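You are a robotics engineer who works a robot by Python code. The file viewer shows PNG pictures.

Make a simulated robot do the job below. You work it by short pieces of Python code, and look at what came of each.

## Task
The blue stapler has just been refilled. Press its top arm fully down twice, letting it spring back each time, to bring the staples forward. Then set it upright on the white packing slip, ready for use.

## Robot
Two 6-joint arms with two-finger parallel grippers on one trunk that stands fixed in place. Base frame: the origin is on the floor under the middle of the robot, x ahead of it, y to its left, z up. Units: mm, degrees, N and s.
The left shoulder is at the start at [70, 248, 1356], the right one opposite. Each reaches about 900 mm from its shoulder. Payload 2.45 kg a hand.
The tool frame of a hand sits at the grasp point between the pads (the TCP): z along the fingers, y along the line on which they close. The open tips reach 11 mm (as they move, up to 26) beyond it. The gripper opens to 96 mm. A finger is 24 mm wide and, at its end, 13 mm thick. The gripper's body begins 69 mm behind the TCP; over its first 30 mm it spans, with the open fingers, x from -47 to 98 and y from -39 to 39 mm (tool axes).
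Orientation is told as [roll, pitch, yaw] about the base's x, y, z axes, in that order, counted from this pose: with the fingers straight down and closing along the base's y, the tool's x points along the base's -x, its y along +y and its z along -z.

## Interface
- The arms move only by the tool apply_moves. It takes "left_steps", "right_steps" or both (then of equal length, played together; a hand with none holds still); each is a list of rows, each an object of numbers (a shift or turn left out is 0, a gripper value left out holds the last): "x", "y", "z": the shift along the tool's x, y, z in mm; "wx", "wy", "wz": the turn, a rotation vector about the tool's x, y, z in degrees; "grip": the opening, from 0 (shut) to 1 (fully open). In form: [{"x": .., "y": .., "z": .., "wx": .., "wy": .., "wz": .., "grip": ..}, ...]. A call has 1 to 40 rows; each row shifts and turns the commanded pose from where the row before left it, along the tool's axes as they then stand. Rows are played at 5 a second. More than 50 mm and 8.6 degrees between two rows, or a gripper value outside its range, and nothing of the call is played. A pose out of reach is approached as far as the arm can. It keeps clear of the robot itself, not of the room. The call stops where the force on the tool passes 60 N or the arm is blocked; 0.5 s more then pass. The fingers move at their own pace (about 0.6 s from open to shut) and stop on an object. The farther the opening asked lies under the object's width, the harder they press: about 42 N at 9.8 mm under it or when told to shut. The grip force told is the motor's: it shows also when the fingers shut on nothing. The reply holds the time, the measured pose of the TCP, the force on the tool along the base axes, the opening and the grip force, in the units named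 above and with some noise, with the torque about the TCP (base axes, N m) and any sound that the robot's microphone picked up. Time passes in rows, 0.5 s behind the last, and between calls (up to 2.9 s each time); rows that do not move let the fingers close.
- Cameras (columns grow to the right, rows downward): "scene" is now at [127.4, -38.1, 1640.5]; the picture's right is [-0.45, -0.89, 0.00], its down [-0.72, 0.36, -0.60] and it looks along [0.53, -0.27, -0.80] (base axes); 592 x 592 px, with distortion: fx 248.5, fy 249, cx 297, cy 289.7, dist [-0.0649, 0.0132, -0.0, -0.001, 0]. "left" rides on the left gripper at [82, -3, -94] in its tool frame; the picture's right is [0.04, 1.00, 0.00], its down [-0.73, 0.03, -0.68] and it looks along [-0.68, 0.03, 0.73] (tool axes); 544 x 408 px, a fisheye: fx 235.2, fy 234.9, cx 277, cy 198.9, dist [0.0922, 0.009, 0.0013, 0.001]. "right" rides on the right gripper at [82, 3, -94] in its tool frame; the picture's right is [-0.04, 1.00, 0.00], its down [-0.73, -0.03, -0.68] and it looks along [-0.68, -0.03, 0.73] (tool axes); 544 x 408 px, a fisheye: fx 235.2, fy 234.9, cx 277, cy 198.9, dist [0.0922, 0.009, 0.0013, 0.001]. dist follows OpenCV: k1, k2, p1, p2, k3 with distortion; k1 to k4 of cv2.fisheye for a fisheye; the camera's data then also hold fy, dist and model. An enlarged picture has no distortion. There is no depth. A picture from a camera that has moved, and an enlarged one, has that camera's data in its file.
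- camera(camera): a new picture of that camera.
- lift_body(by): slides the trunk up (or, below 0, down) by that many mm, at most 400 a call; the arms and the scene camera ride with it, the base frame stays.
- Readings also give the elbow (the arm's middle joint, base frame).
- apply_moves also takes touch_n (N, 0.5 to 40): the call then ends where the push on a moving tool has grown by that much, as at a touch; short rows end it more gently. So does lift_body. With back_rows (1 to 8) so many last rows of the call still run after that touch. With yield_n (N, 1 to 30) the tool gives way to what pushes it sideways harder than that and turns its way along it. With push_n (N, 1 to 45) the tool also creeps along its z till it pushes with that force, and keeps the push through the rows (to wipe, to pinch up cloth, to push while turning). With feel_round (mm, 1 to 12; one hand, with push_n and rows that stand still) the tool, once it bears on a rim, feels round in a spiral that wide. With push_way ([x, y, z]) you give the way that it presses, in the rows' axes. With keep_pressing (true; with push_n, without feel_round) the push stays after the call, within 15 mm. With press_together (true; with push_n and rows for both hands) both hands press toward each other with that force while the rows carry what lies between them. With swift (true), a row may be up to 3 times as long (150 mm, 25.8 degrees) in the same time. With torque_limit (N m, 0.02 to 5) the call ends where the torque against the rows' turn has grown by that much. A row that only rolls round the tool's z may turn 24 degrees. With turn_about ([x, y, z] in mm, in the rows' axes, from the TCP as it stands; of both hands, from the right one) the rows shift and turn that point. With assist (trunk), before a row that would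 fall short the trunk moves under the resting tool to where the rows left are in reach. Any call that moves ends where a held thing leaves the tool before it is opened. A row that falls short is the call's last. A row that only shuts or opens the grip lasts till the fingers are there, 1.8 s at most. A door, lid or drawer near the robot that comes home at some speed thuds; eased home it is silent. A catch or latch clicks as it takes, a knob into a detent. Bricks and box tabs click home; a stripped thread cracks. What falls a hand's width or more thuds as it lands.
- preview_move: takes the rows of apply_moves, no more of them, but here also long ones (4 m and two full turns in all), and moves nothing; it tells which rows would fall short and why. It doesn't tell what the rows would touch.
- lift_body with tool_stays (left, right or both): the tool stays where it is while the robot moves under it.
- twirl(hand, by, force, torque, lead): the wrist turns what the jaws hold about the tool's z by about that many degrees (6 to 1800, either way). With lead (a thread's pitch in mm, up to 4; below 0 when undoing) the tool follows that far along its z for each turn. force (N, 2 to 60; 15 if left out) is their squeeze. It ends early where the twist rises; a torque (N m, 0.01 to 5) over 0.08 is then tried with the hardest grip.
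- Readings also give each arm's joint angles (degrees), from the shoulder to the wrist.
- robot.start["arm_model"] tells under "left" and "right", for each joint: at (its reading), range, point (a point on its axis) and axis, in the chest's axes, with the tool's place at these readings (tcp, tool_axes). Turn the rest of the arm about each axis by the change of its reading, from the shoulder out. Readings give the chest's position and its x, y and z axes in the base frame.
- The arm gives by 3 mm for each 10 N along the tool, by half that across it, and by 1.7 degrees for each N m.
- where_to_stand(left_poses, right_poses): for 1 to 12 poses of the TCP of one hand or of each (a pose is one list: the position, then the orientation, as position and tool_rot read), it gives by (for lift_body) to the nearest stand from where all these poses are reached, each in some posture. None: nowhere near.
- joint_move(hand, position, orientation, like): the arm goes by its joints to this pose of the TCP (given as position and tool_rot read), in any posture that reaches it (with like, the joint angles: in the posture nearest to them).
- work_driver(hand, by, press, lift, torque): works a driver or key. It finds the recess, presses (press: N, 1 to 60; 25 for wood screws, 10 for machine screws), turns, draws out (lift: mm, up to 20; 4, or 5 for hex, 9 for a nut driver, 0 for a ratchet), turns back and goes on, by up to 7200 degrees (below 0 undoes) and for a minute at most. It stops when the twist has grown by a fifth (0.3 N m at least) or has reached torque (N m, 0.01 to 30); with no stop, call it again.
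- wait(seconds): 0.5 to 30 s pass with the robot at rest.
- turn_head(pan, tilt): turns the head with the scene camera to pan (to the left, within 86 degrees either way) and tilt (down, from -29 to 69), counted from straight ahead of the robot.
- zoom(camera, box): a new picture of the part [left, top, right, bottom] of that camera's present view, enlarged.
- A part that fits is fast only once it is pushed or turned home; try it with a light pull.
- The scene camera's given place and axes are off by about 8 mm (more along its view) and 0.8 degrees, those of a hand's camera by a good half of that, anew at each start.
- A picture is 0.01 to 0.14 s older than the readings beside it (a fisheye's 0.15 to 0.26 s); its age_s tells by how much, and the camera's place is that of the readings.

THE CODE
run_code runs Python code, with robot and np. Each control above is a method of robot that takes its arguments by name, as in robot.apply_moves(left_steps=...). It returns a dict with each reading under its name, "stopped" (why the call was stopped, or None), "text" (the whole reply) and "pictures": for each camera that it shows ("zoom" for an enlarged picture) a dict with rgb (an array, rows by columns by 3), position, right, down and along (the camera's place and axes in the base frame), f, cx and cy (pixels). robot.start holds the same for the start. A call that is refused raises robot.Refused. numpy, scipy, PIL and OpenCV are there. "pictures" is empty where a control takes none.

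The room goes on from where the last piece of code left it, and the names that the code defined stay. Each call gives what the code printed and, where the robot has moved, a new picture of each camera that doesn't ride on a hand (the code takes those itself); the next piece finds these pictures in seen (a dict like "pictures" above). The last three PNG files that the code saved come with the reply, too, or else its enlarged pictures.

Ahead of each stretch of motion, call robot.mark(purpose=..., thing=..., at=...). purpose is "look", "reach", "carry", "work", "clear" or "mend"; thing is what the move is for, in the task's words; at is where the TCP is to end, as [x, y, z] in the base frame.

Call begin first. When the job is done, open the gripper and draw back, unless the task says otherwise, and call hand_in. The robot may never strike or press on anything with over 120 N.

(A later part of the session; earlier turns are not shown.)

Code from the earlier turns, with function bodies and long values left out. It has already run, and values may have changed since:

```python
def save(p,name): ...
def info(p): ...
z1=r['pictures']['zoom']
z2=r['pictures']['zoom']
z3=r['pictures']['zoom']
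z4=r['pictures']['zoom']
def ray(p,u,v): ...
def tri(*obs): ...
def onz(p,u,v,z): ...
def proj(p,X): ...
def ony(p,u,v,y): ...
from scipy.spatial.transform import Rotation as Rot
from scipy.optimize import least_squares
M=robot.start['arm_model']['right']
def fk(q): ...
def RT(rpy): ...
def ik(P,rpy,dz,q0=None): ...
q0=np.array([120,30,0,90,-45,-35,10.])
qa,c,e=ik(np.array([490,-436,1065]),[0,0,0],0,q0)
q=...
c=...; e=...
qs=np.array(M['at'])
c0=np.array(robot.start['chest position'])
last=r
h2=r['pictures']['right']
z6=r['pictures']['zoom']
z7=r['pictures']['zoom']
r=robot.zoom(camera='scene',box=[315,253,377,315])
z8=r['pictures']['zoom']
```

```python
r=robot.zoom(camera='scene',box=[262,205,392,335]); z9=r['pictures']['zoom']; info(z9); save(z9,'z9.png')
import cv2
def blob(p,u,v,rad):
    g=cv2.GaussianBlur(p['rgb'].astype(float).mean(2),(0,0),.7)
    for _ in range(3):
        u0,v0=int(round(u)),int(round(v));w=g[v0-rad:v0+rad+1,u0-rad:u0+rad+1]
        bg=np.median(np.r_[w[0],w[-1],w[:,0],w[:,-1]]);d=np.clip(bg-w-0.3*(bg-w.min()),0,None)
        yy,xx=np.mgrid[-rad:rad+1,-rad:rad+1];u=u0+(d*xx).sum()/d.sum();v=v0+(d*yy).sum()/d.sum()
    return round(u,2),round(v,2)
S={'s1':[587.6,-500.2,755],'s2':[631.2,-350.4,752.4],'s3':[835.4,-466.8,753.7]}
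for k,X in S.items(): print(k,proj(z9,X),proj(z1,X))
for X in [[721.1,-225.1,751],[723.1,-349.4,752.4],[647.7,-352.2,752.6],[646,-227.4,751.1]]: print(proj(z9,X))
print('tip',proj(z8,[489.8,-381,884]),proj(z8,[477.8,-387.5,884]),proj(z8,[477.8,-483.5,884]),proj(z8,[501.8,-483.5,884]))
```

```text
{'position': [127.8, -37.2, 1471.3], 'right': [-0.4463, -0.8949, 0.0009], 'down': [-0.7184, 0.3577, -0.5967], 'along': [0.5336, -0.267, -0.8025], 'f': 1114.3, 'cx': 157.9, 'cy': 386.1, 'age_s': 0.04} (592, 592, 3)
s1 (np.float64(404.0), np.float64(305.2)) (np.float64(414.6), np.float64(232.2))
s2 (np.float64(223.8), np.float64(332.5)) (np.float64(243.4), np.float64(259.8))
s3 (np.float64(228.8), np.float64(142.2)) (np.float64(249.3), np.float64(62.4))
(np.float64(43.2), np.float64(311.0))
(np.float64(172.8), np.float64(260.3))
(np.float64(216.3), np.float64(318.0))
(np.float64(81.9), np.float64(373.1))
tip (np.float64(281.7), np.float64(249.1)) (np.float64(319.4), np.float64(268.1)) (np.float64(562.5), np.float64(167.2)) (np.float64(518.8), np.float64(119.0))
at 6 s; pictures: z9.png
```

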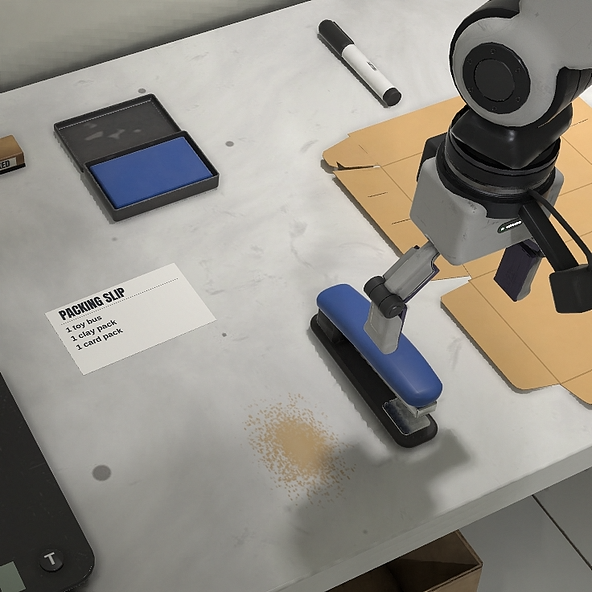

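```python
PT={ # name:(on table, obs)
's1':(1,[(z1,*blob(z1,414.6,232,8)),(z2,*blob(z2,362,144,18)),(z3,*blob(z3,79,372,20)),(z6,*blob(z6,162,346.5,13))]),
's2':(1,[(z1,*blob(z1,243,261,5)),(z9,*blob(z9,224,335,5)),(z4,*blob(z4,241.5,281,6)),(z6,*blob(z6,427.5,390.5,6))]),
's3':(1,[(z1,*blob(z1,249.5,62,8)),(z9,*blob(z9,229.5,144,8)),(z4,*blob(z4,77,453.5,8))]),
's4':(1,[(z1,*blob(z1,127,401,14)),(z9,*blob(z9,102,473,14))]),
'c1':(1,[(z1,72,238),(z4,413,358),(z9,44,313)]),
'c2':(1,[(z1,195,186),(z4,234,366),(z9,174,263),(z6,412,484)]),
'c3':(1,[(z1,236,246),(z4,237,298),(z9,216,320),(z6,420,410)]),
'c4':(1,[(z1,109,302),(z4,434,289),(z9,81,375)]),
'mag1':(0,[(z2,383,429),(z3,302,141),(z8,378,417),(z7,337,225)]),
'mag2':(0,[(z2,424,411),(z3,233,143),(z8,416,399),(z7,197,230)]),
'anv1':(0,[(z2,355,464),(z3,317,90),(z8,348,454),(z7,361,178)]),
'anv2':(0,[(z2,418,436),(z3,221,93),(z8,408,428),(z7,180,185)]),
'rear':(0,[(z2,193,109),(z3,289,498),(z8,194,140),(z6,283,417)]),
}
def iss(p): return p['position'][0]<200 and p['position'][2]>1300
def corr(p,x):
    e=x[:6] if iss(p) else x[6:12]
    A=np.array([p['right'],p['down'],p['along']]).T
    B=A@Rot.from_rotvec(np.radians(e[3:])).as_matrix()
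    q=dict(p);q['position']=np.array(p['position'])+A@e[:3];q['right'],q['down'],q['along']=B.T;return q
def pj(p,X):
    d=np.array(X)-np.array(p['position']);w=d@np.array(p['along'])
    return np.array([p['cx']+p['f']*(d@np.array(p['right']))/w,p['cy']+p['f']*(d@np.array(p['down']))/w]),w
def BA():
    names=list(PT)
    x0=np.r_[np.zeros(12),750,np.concatenate([tri(*PT[n][1])[0] for n in names])]
    def f(x):
        r=[x[:3]/5,x[3:6]/.5,x[6:9]/2.7,x[9:12]/.3]
        for i,n in enumerate(names):
            X=x[13+3*i:16+3*i]
            if PT[n][0]: r.append([(X[2]-x[12])/.3])
            for p,u,v in PT[n][1]:
                uv,w=pj(corr(p,x),X);r.append((uv-[u,v])*w/p['f']/(.8 if PT[n][0] else 1.2))
        return np.concatenate(r)
    s=least_squares(f,x0);C=np.linalg.inv(s.jac.T@s.jac);sd=np.sqrt(np.diag(C))
    print(s.cost,np.round(s.x[:13],2),np.round(sd[:13],2))
    for i,n in enumerate(names): print(n,np.round(s.x[13+3*i:16+3*i],1),np.round(sd[13+3*i:16+3*i],1))
    return s.x
X=BA()
```

```text
6.014910122591012 [-3.2100e+00 -2.8000e-01  9.4000e-01  1.9000e-01 -1.0000e-02 -3.1000e-01
 -7.4000e-01 -3.3000e-01 -5.2000e-01  1.2000e-01 -4.0000e-01 -3.0000e-02
  7.4075e+02] [3.32 3.29 3.18 0.15 0.16 0.2  2.47 2.46 2.46 0.12 0.11 0.2  3.03]
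s1 [ 602.4 -508.3  740.7] [3.1 2.7 3. ]
s2 [ 643.2 -353.4  740.7] [3.  2.6 3. ]
s3 [ 854.2 -473.   740.7] [4.  2.9 3.1]
s4 [ 563.1 -202.5  740.7] [2.8 2.6 3. ]
c1 [ 732.5 -225.7  740.8] [3.2 2.7 3. ]
c2 [ 736.2 -352.2  740.8] [3.3 2.7 3. ]
c3 [ 660.3 -355.3  740.7] [3.1 2.6 3. ]
c4 [ 656.6 -227.6  740.8] [3.  2.7 3. ]
mag1 [ 480.5 -431.2  777.5] [2.8 2.6 3.6]
mag2 [ 481.3 -448.9  775.9] [2.9 2.7 3.7]
anv1 [ 484.1 -427.1  750.7] [2.8 2.6 3.6]
anv2 [ 483.5 -452.8  751.6] [2.9 2.7 3.8]
rear [ 621.8 -440.4  780.4] [3.4 2.7 3.4]
at 6 s; pictures: none, as the robot has not moved
```

```python
print('finger tips by hand cam',onz(z6,63,322,884),onz(z6,508,307,884), 'corr',onz(corr(z6,X),63,322,884),onz(corr(z6,X),508,307,884))
for uv in [(236,106),(290,160),(350,230),(400,295),(437,355)]: print('right silhouette',ony(corr(z2,X),*uv,-451))
def brief(r):
    print('t',r['clock'],'stop',r['stopped'],'p',r['right_position'],'rot',r['right_tool_rot'],'F',r['right_ft_force'],'M',r['right_moment'],'open',r['right_opening'],r['right_finger_force'])
    known=('clock','left_','right_position','right_tool_rot','right_ft_force:','right_moment','right_opening','right_finger_force','right_joint','right_elbow','trunk travel','chest ','head pan')
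    for l in r['text'].split('\n'):
        if not l.startswith(known): print('   >',l)
def rows_from(deltas,rpy,grips=None):
    # deltas: (dx,dy,dz,dyaw) in base axes
    R=RT(rpy);out=[]
    for i,d in enumerate(deltas):
        t=R.T@np.array(d[:3],float);w=R.T@np.array([0,0,d[3] if len(d)>3 else 0.])
        row=dict(zip(('x','y','z','wx','wy','wz'),[float(v) for v in np.r_[t,w]]))
        if grips is not None and grips[i] is not None: row['grip']=float(grips[i])
        out.append(row);R=R@Rot.from_rotvec(np.radians(w)).as_matrix()
    return out
def go(deltas,grips=None,**k):
    global last
    last=robot.apply_moves(right_steps=rows_from(deltas,last['right_tool_rot'],grips),**k);brief(last);return last
tgt=np.array([498,-438.5,843.]);d=tgt-np.array(last['right_position'])
robot.mark(purpose='reach',thing="blue stapler's top arm",at=tgt.tolist())
go([d*w for w in (.12,.2,.22,.2,.16,.1)],grips=[.7,.4,.1,0,0,0])
r=robot.zoom(camera='right',box=[175,80,375,280]); a=r['pictures']['zoom']; save(a,'a.png'); z10=a
r=robot.zoom(camera='scene',box=[315,253,377,315]); b=r['pictures']['zoom']; save(b,'b.png'); z11=b
```

```text
finger tips by hand cam [ 482.3 -485.2  884. ] [ 482.3 -383.9  884. ] corr [ 481.4 -486.9  884. ] [ 481.5 -385.6  884. ]
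right silhouette [ 610.8 -451.   789.5]
right silhouette [ 576.8 -451.   799.3]
right silhouette [ 539.7 -451.   805.2]
right silhouette [ 509.2 -451.   807. ]
right silhouette [ 485.7 -451.   803.1]
t 8.0 stop None p [497.1, -438.6, 842.1] rot [0.2, 0.0, 0.0] F [-0.7, 1.1, 0.3] M [-0.04, 0.04, 0.0] open 0.0 33.9
   > right joints allow a turn about the tool's z of: [150.0, -190.0]
at 8 s; pictures: scene, a.png, b.png
```

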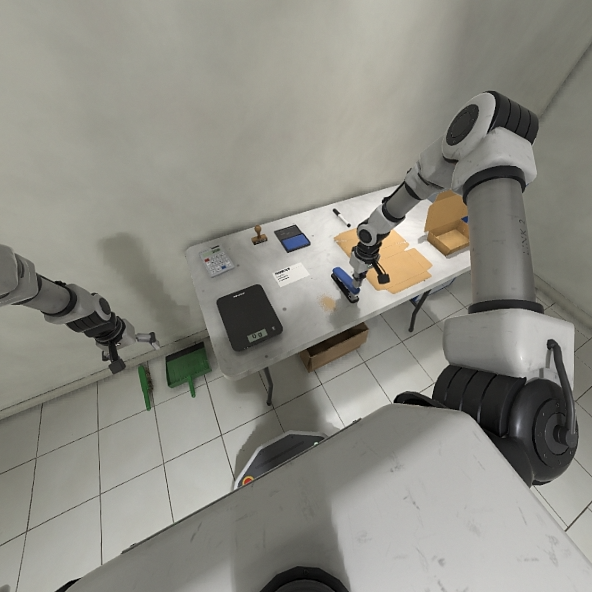

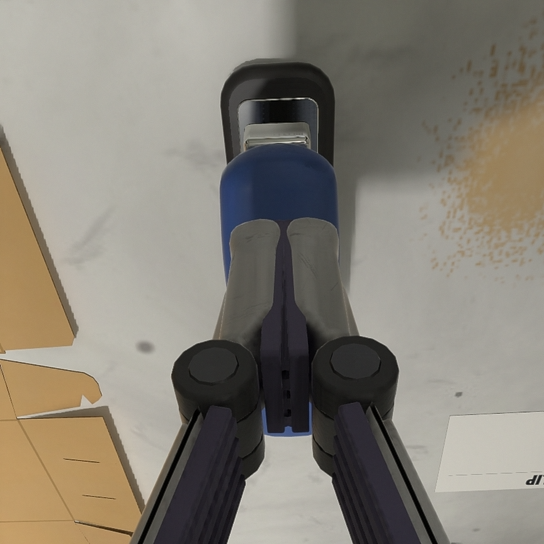

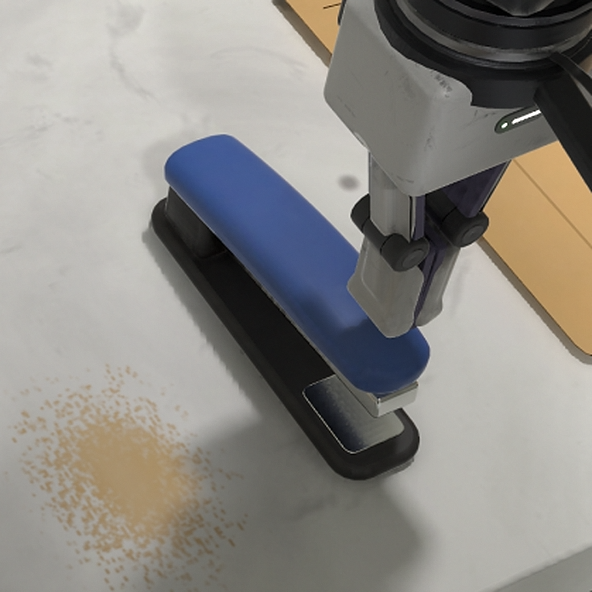

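```python
robot.mark(purpose='work',thing="blue stapler's top arm",at=[495,-439.5,800])
go([(0,-.5,-5)]*2+[(-.6,0,-5)]*3+[(-.25,0,-2.5)]*4+[(0,0,-2)]*14,touch_n=32)
def shots():
    global a,b
    r=robot.zoom(camera='right',box=[205,90,345,230]); a=r['pictures']['zoom']; save(a,'a.png')
    r=robot.zoom(camera='scene',box=[321,260,371,310]); b=r['pictures']['zoom']; save(b,'b.png')
shots()
```

```text
t 11.9 stop stopped in row 17 (right hand): the force on the tool changed by as much as was asked; the commanded pose now lies on the row's line, as far along as the tool got p [496.3, -440.0, 807.1] rot [0.1, 0.1, 0.0] F [-3.2, -0.4, 6.6] M [0.02, -0.03, 0.0] open 0.0 36.4
   > right joints allow a turn about the tool's z of: [160.0, -180.0]
   > heard: thud
   > stopped in row 17 (right hand): the force on the tool changed by as much as was asked; the commanded pose now lies on the row's line, as far along as the tool got
at 12 s; pictures: scene, a.png, b.png
```

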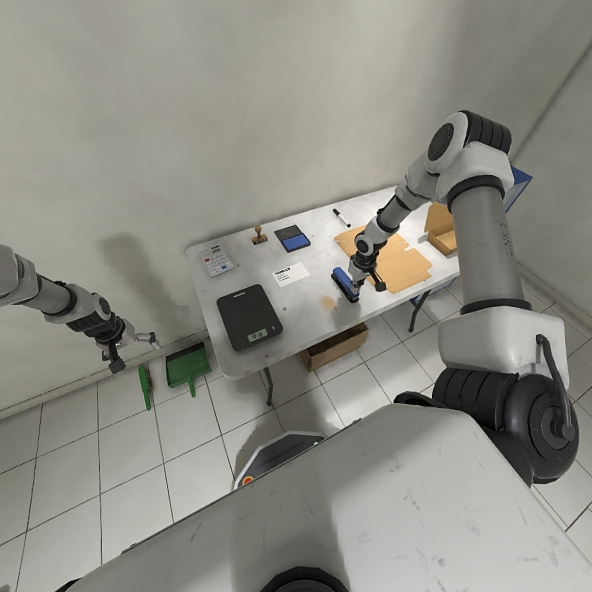

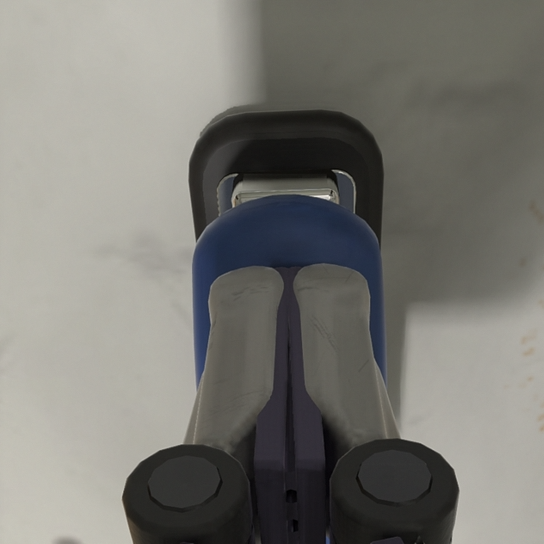

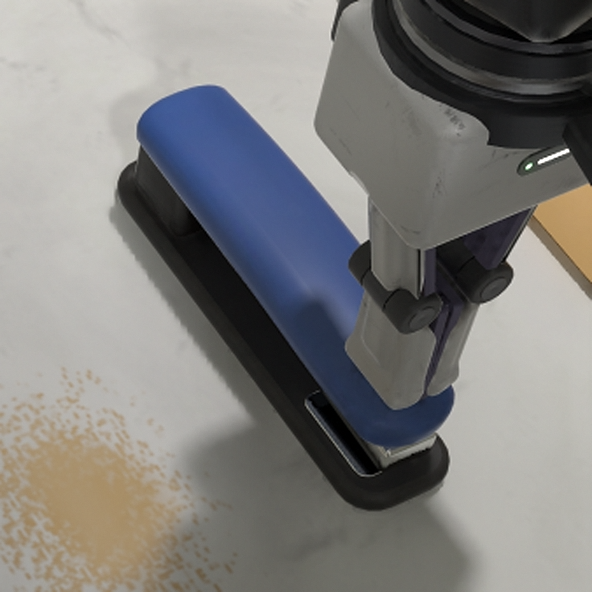

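```python
a1,b1=a,b
robot.mark(purpose='work',thing="blue stapler's top arm",at=[496,-440,805])
go([(0,0,-3.5)]*3)
shots()
```

```text
t 12.8 stop None p [496.1, -439.7, 806.6] rot [-0.2, -0.7, -0.2] F [-6.1, -5.3, 32.9] M [-0.1, -0.24, -0.07] open 0.0 36.3
   > right joints allow a turn about the tool's z of: [160.0, -180.0]
at 13 s; pictures: scene, a.png, b.png
```

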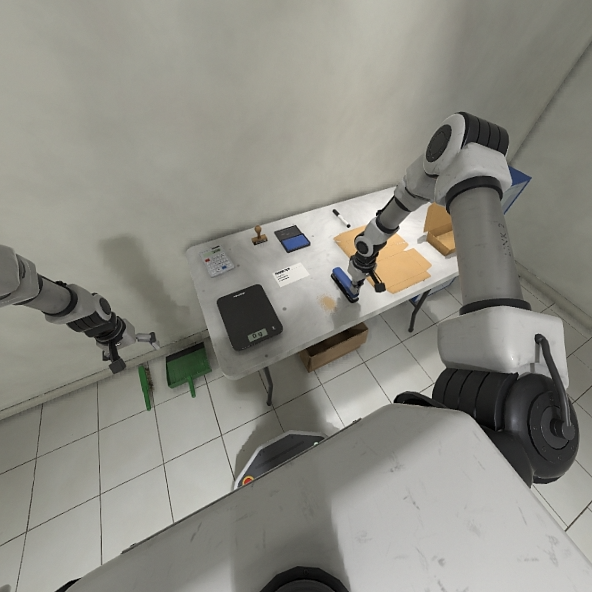

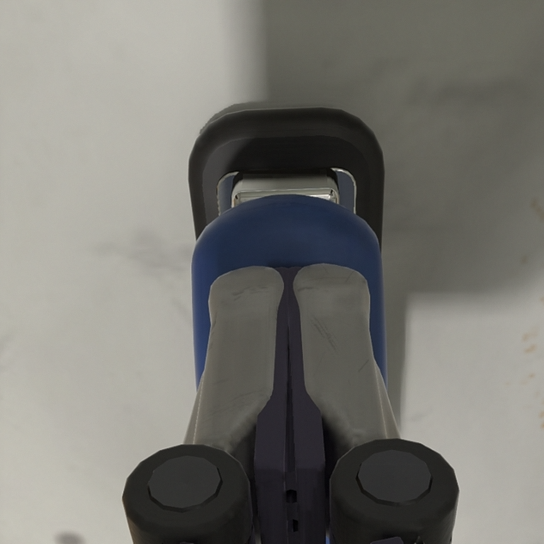

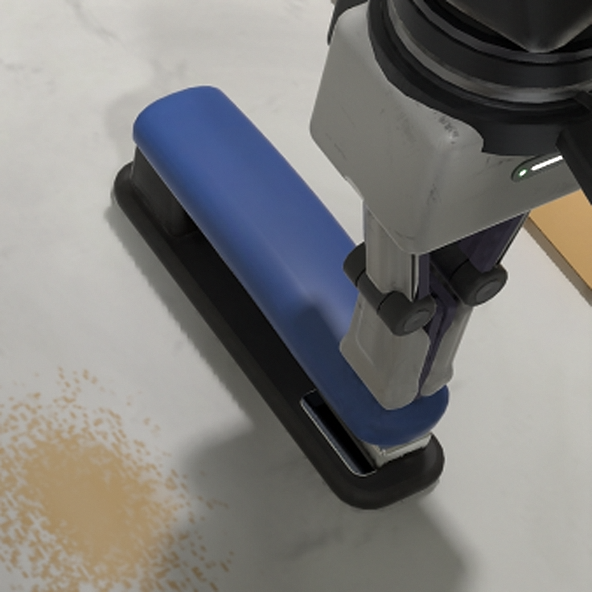

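```python
robot.mark(purpose='work',thing="blue stapler's top arm",at=[497,-439.5,839])
last=dict(last);last['right_tool_rot']=[0.1,0.05,0]
go([(0,0,10),(1,0,13),(1.5,0,13),(0.3,0,7)])
shots()
```

```text
t 14.1 stop None p [495.2, -438.4, 836.1] rot [0.1, 0.0, 0.0] F [0.4, -0.5, 0.1] M [0.06, -0.01, 0.03] open 0.0 33.2
   > right joints allow a turn about the tool's z of: [150.0, -190.0]
at 14 s; pictures: scene, a.png, b.png
```

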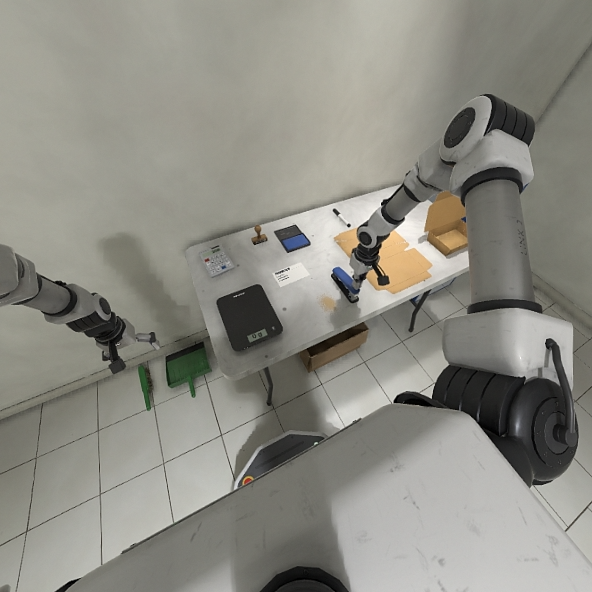

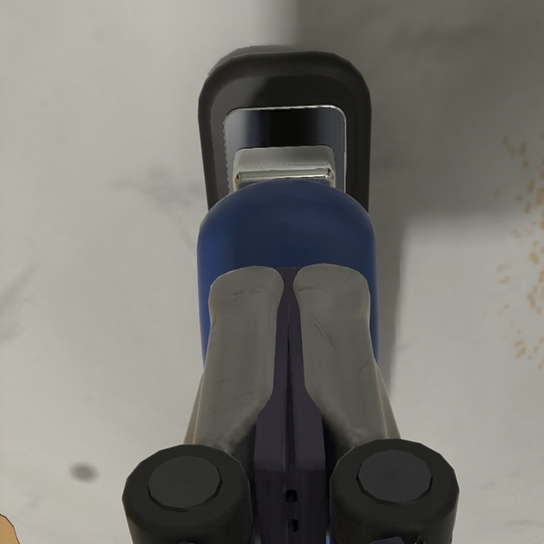

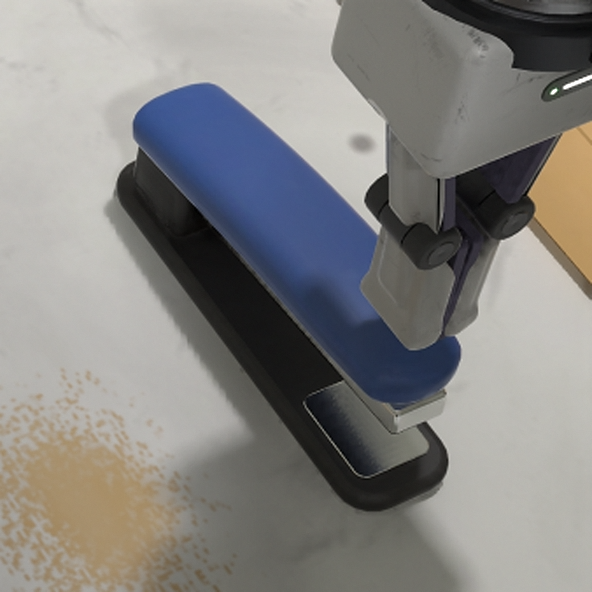

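```python
r=robot.zoom(camera='scene',box=[315,253,377,315]); c=r['pictures']['zoom']
def shift(p,q,u,v,h=18,s=30):
    t=p['rgb'][v-h:v+h,u-h:u+h];w=q['rgb'][v-h-s:v+h+s,u-h-s:u+h+s]
    m=cv2.matchTemplate(w,t,cv2.TM_CCOEFF_NORMED);_,sc,_,l=cv2.minMaxLoc(m);return l[0]-s,l[1]-s,round(sc,2)
s1=shift(z8,c,385,402);s2=shift(z8,c,350,465);print('head',s1,'base',s2)
if abs(s1[0]-s2[0])<=2 and abs(s1[1]-s2[1])<=2:
    robot.mark(purpose='work',thing="blue stapler's top arm",at=[495,-439.5,806])
    go([(0.5,-.7,-6),(0,-.3,-9),(-.3,0,-9),(-.2,0,-7),(0,0,-6),(0,0,-5)])
    shots()
```

```text
head (0, 0, 0.86) base (0, 0, 0.98)
t 15.7 stop None p [497.8, -438.5, 806.8] rot [-0.2, -0.5, -0.2] F [-7.6, -3.3, 31.9] M [-0.1, -0.18, -0.08] open 0.0 35.4
   > right joints allow a turn about the tool's z of: [160.0, -180.0]
   > heard: thud
at 16 s; pictures: scene, a.png, b.png
```

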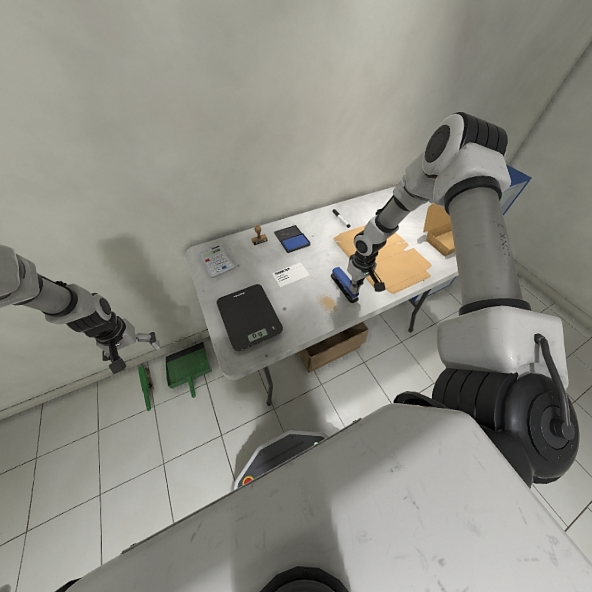

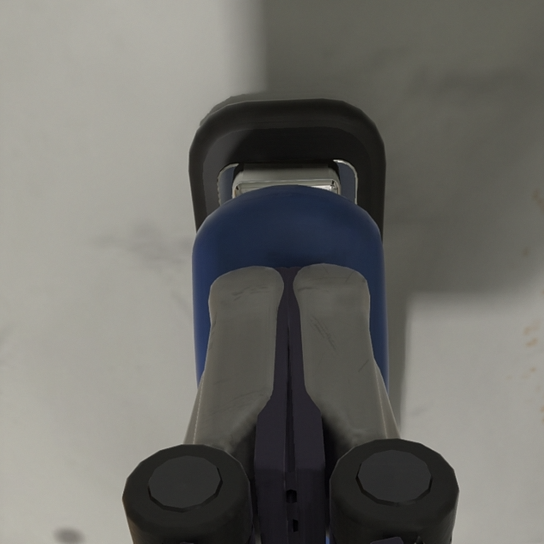

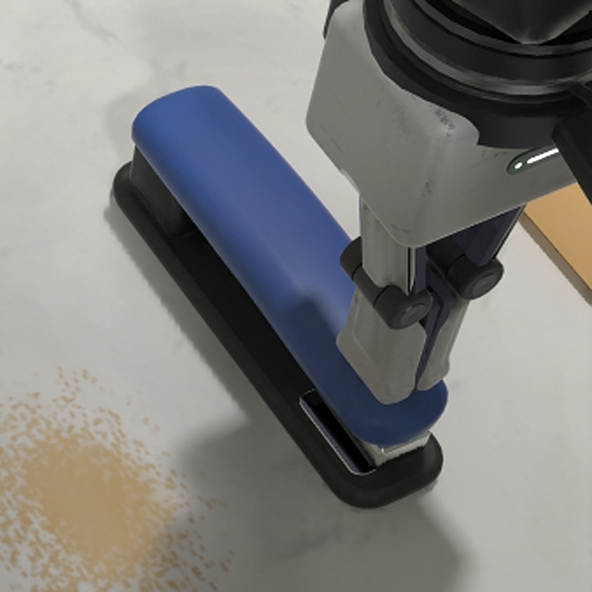

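```python
robot.mark(purpose='reach',thing="blue stapler",at=[552,-438.5,838])
last=dict(last);last['right_tool_rot']=[0.1,0.05,0]
go([(0,0,10),(1,0,14),(1.5,0,14),(3,0,9),(13,0,2),(17,0,0),(14,0,-2),(7,0,-3)],grips=[None,None,None,None,.65,.65,.65,.65])
r=robot.zoom(camera='scene',box=[315,253,377,315]); c=r['pictures']['zoom'];save(c,'c.png')
print('head',shift(z8,c,385,402),'base',shift(z8,c,350,465))
r=robot.zoom(camera='right',box=[165,20,385,240]); z12=r['pictures']['zoom']; save(z12,'a.png')
r=robot.camera(camera='right'); h3=r['pictures']['right']; save(h3,'h3.png')
```

```text
t 18.4 stop None p [554.7, -440.3, 839.3] rot [0.1, 0.0, 0.1] F [-0.3, 0.2, 0.2] M [0.0, -0.01, 0.01] open 62.1 0.0
   > right joints allow a turn about the tool's z of: [170.0, -170.0]
head (-1, -1, 0.82) base (-1, -1, 0.96)
at 18 s; pictures: scene, c.png, a.png, h3.png
```

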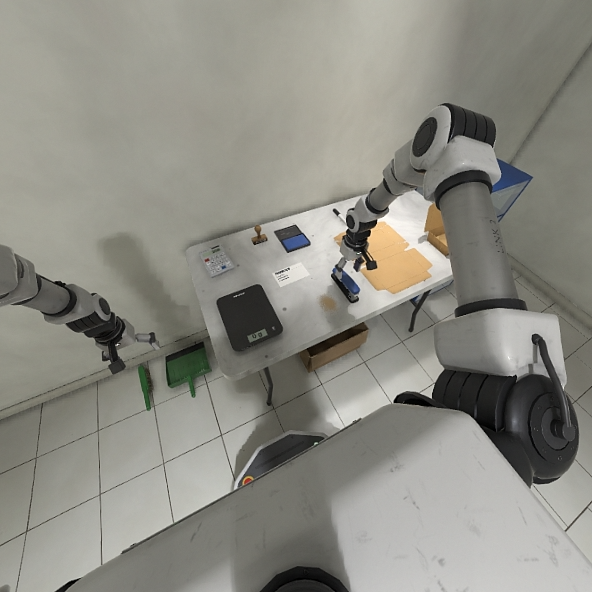

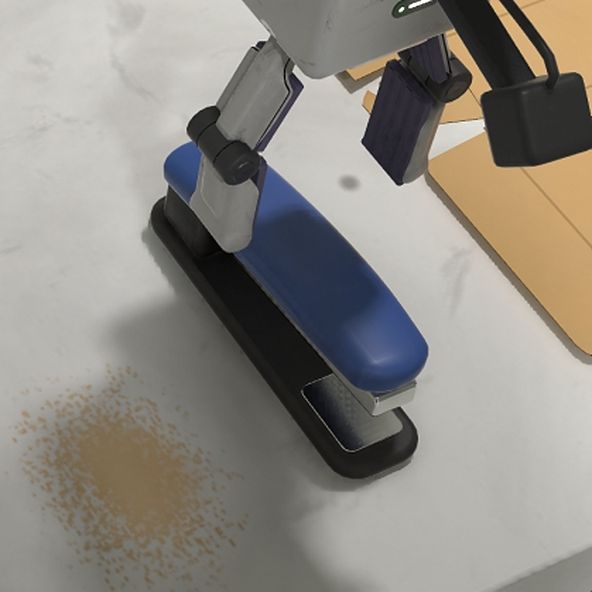

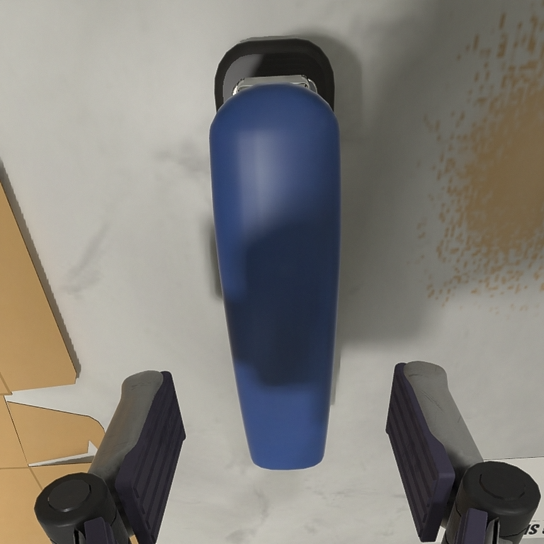

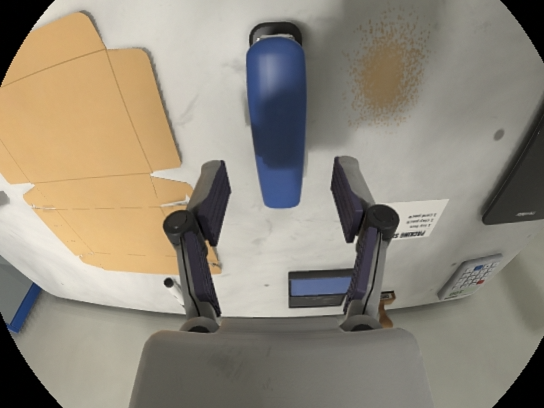

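```python
r=robot.zoom(camera='right',box=[350,160,470,280]); z13=r['pictures']['zoom']; save(z13,'a.png')
q=corr(z12,X)
for nm,uv,z in [('base front',(274,38),746),('top L',(210,140),797),('top R',(340,140),797),('top L',(224,300),792),('top R',(338,300),792),('top rear L',(250,455),782),('top rear R',(324,455),782),('rear',(287,470),781),('top nose',(275,84),797),('fL',(168,372),818),('fR',(397,364),818)]:
    print(nm,onz(q,*uv,z))
print(tri((q,287,470),(corr(z6,X),283,417)),tri((q,274,38),(corr(z6,X),270,101),(corr(z3,X),268,50)))
```

```text
base front [ 475.7 -439.   746. ]
top L [ 492.5 -455.1  797. ]
top R [ 493.9 -423.5  797. ]
top L [ 535.6 -457.3  792. ]
top R [ 537.2 -421.7  792. ]
top rear L [ 611.6 -456.   782. ]
top rear R [ 613.  -423.6  782. ]
rear [ 622.6 -440.1  781. ]
top nose [ 482.4 -438.8  797. ]
fL [ 544.5 -472.3  818. ]
fR [ 544.7 -407.2  818. ]
(array([ 640. , -440.9,  763.1]), [0.6, 0.6]) (array([ 475.8, -439.8,  742.7]), [0.8, 0.8, 0.0])
at 18 s; pictures: a.png
```

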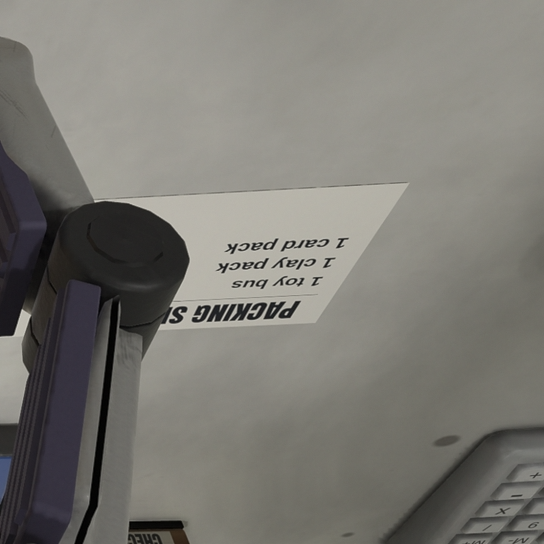

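```python
PT['c1'][1].append((z13,315,323));PT['c4'][1].append((z13,409,182.5))
X=BA()
tgt=np.array([553,-440,786.]);d=tgt-np.array(last['right_position'])
robot.mark(purpose='reach',thing="blue stapler",at=tgt.tolist())
go([d*w for w in (.2,.32,.3,.18,0,0,0)],grips=[None,None,None,None,None,.2,.2])
pick=dict(last)
r=robot.zoom(camera='scene',box=[315,253,377,315]); c=r['pictures']['zoom'];save(c,'c.png')
r=robot.camera(camera='right'); h4=r['pictures']['right']; save(h4,'h4.png')
```

```text
6.1613792516518195 [-3.0800e+00 -3.5000e-01  1.1000e+00  1.8000e-01 -2.0000e-02 -3.3000e-01
 -6.9000e-01 -3.3000e-01 -5.5000e-01  1.3000e-01 -3.8000e-01 -3.0000e-02
  7.4089e+02] [3.29 3.19 3.15 0.14 0.16 0.2  2.46 2.46 2.45 0.09 0.1  0.2  2.75]
s1 [ 602.2 -508.1  740.9] [3.  2.6 2.8]
s2 [ 643.  -353.2  740.9] [2.9 2.6 2.8]
s3 [ 853.8 -472.7  740.8] [3.7 2.8 2.8]
s4 [ 562.8 -202.4  740.9] [2.7 2.6 2.8]
c1 [ 732.  -225.5  740.9] [2.9 2.7 2.8]
c2 [ 735.8 -352.1  740.9] [3.1 2.6 2.8]
c3 [ 660.  -355.1  740.9] [2.9 2.6 2.8]
c4 [ 656.3 -227.5  740.9] [2.8 2.6 2.8]
mag1 [ 480.3 -431.1  777.6] [2.8 2.6 3.4]
mag2 [ 481.2 -448.8  776. ] [2.8 2.6 3.6]
anv1 [ 484.  -427.   750.8] [2.8 2.6 3.5]
anv2 [ 483.4 -452.7  751.7] [2.9 2.7 3.6]
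rear [ 621.6 -440.3  780.5] [3.3 2.6 3.3]
t 20.5 stop None p [552.7, -441.0, 786.2] rot [-0.1, 0.3, 0.0] F [1.3, 0.5, 0.2] M [0.02, 0.06, -0.01] open 34.8 42.0
   > right_mean force: [0.42, 0.36, 0.19]
   > right joints allow a turn about the tool's z of: [180.0, -160.0]
at 21 s; pictures: scene, c.png, h4.png
```

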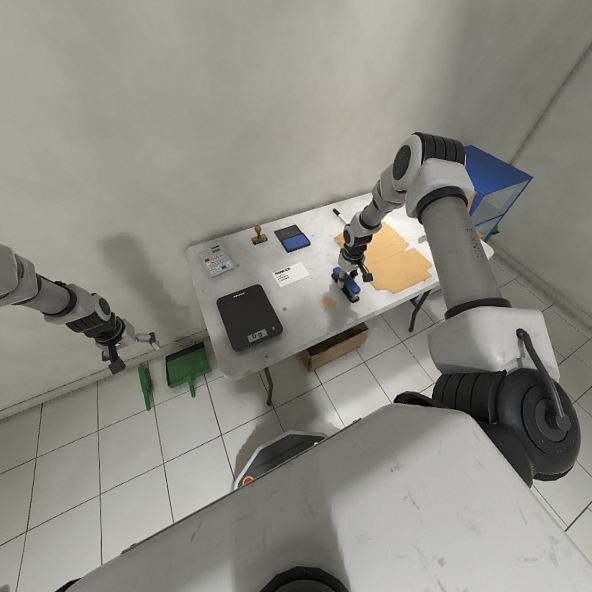

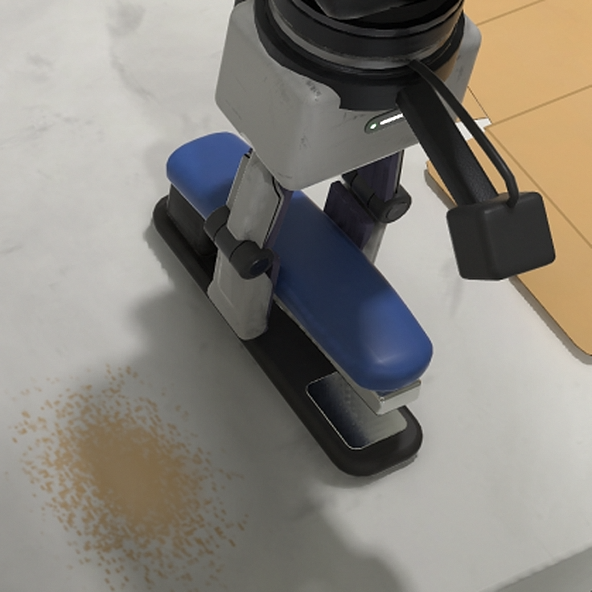

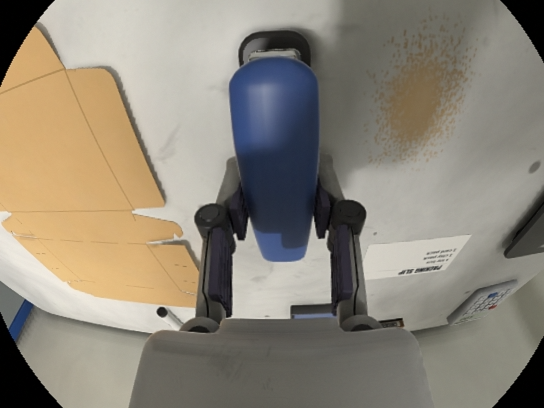

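```python
p0=np.array(last['right_position']);tgt=np.array([696,-286,796.])
w=np.array([0,.2,.6,1,1,1,1,1,1,1,1,1,.7,.3,0]);w/=w.sum()
dz=np.array([8,14,10,5,2,0,0,0,0,0,-2,-5,-8,-8,-6.])
D=[((tgt-p0)[0]*k,(tgt-p0)[1]*k,z,91.7*k) for k,z in zip(w,dz)]
last=dict(last);last['right_tool_rot']=[0.0,0.1,0]
pv=robot.preview_move(right_steps=rows_from(D+[(0,0,-14)],last['right_tool_rot']));print(pv['text'])
if 'short' not in pv['text']:
    robot.mark(purpose='carry',thing="blue stapler",at=[696,-286,786])
    go(D)
    r=robot.zoom(camera='scene',box=[257,235,327,305]); c=r['pictures']['zoom'];save(c,'c.png')
    r=robot.camera(camera='right'); h5=r['pictures']['right']; save(h5,'h5.png')
```

```text
every row is in reach
t 24.1 stop None p [698.1, -286.4, 796.0] rot [-0.1, -0.1, 91.7] F [0.8, 0.0, -1.9] M [-0.03, 0.0, 0.0] open 34.8 41.2
   > right joints allow a turn about the tool's z of: [260.0, -70.0]
at 24 s; pictures: scene, c.png, h5.png
```

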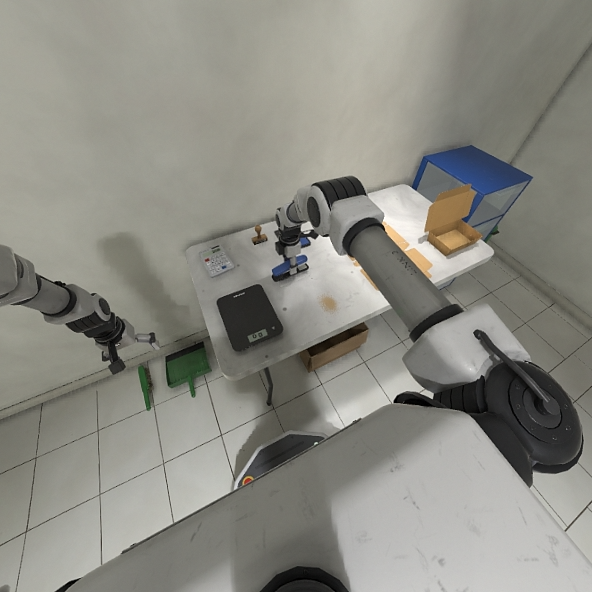

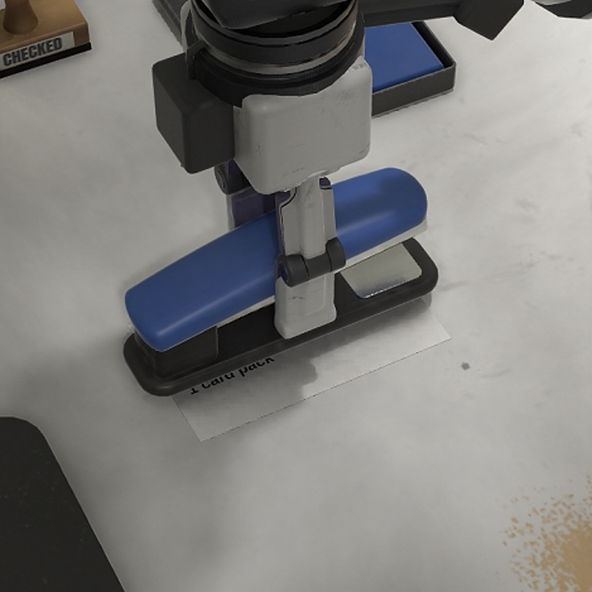

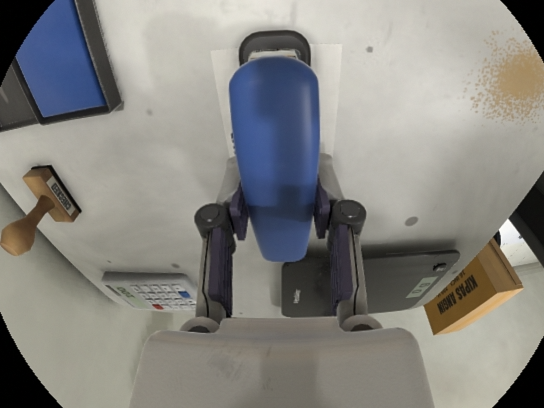

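```python
robot.mark(purpose='carry',thing="blue stapler",at=[697,-286,786])
go([(-.7,0,-4),(-.3,0,-3),(0,0,-2),(0,0,-1.5),(0,0,-1.5),(0,0,-1)],touch_n=3)
r=robot.zoom(camera='scene',box=[257,235,327,305]); c=r['pictures']['zoom'];save(c,'c.png')
```

```text
t 25.8 stop stopped in row 6 (right hand): the force on the tool changed by as much as was asked; the commanded pose now lies on the row's line, as far along as the tool got p [696.4, -285.2, 785.5] rot [0.1, 0.1, 91.7] F [0.4, -0.6, -1.3] M [-0.16, 0.0, -0.01] open 34.8 41.4
   > right joints allow a turn about the tool's z of: [260.0, -70.0]
   > stopped in row 6 (right hand): the force on the tool changed by as much as was asked; the commanded pose now lies on the row's line, as far along as the tool got
at 26 s; pictures: scene, c.png
```

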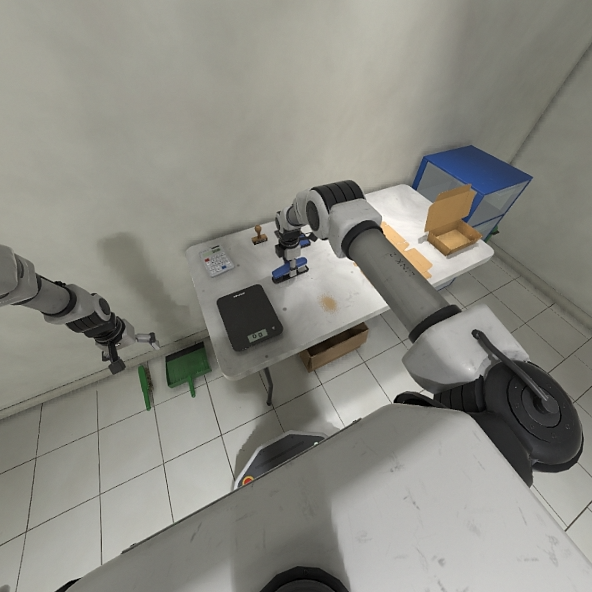

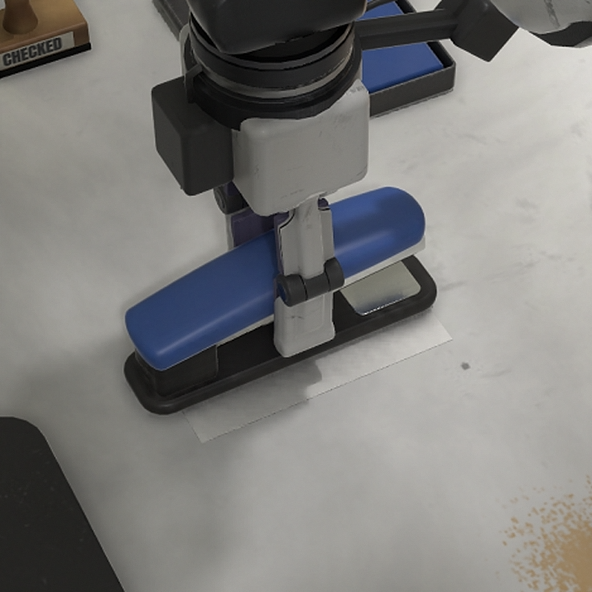

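```python
robot.mark(purpose='clear',thing="blue stapler",at=[661,-310,915])
go([(0,0,0),(0,0,12),(0,0,25),(0,0,33),(-10,-7,30),(-15,-11,20),(-10,-7,10)],grips=[.8]+[None]*6)
r=robot.zoom(camera='scene',box=[257,235,327,305]); c=r['pictures']['zoom'];save(c,'c.png')
r=robot.camera(camera='right'); h6=r['pictures']['right']; save(h6,'h6.png')
r=robot.zoom(camera='scene',box=[175,130,505,460]); save(r['pictures']['zoom'],'all.png')
```

```text
t 28.2 stop None p [658.3, -312.2, 915.4] rot [0.1, 0.2, 91.8] F [0.3, 0.2, 0.0] M [-0.01, 0.01, 0.05] open 76.4 0.0
   > right joints allow a turn about the tool's z of: [260.0, -70.0]
at 28 s; pictures: scene, c.png, h6.png, all.png
```

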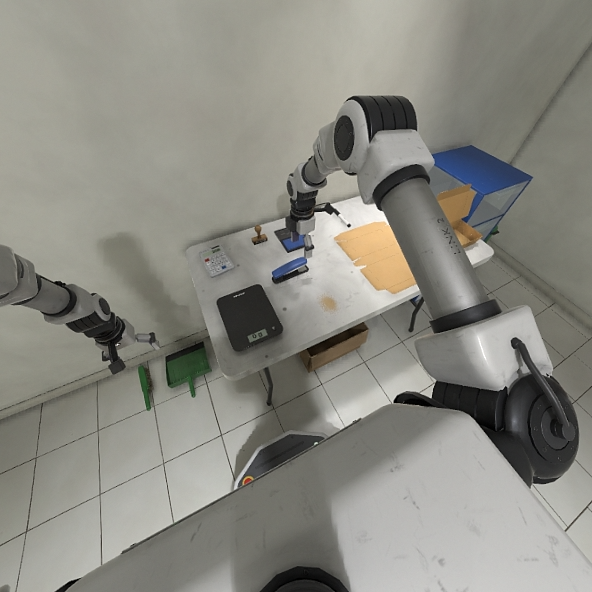

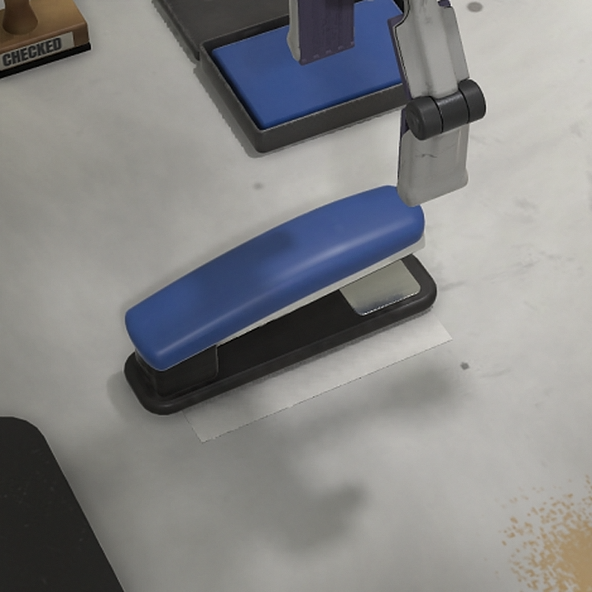

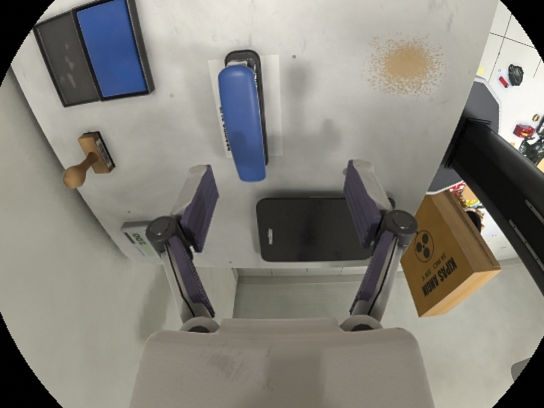

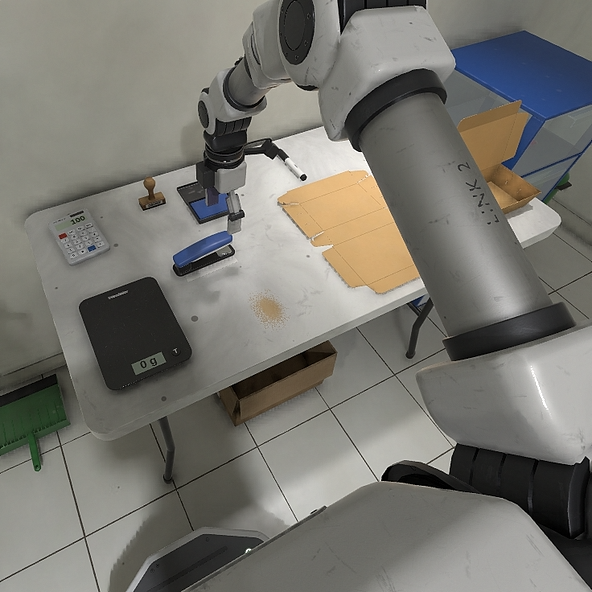

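Request:
hand_in()

```text
Handed in.
```

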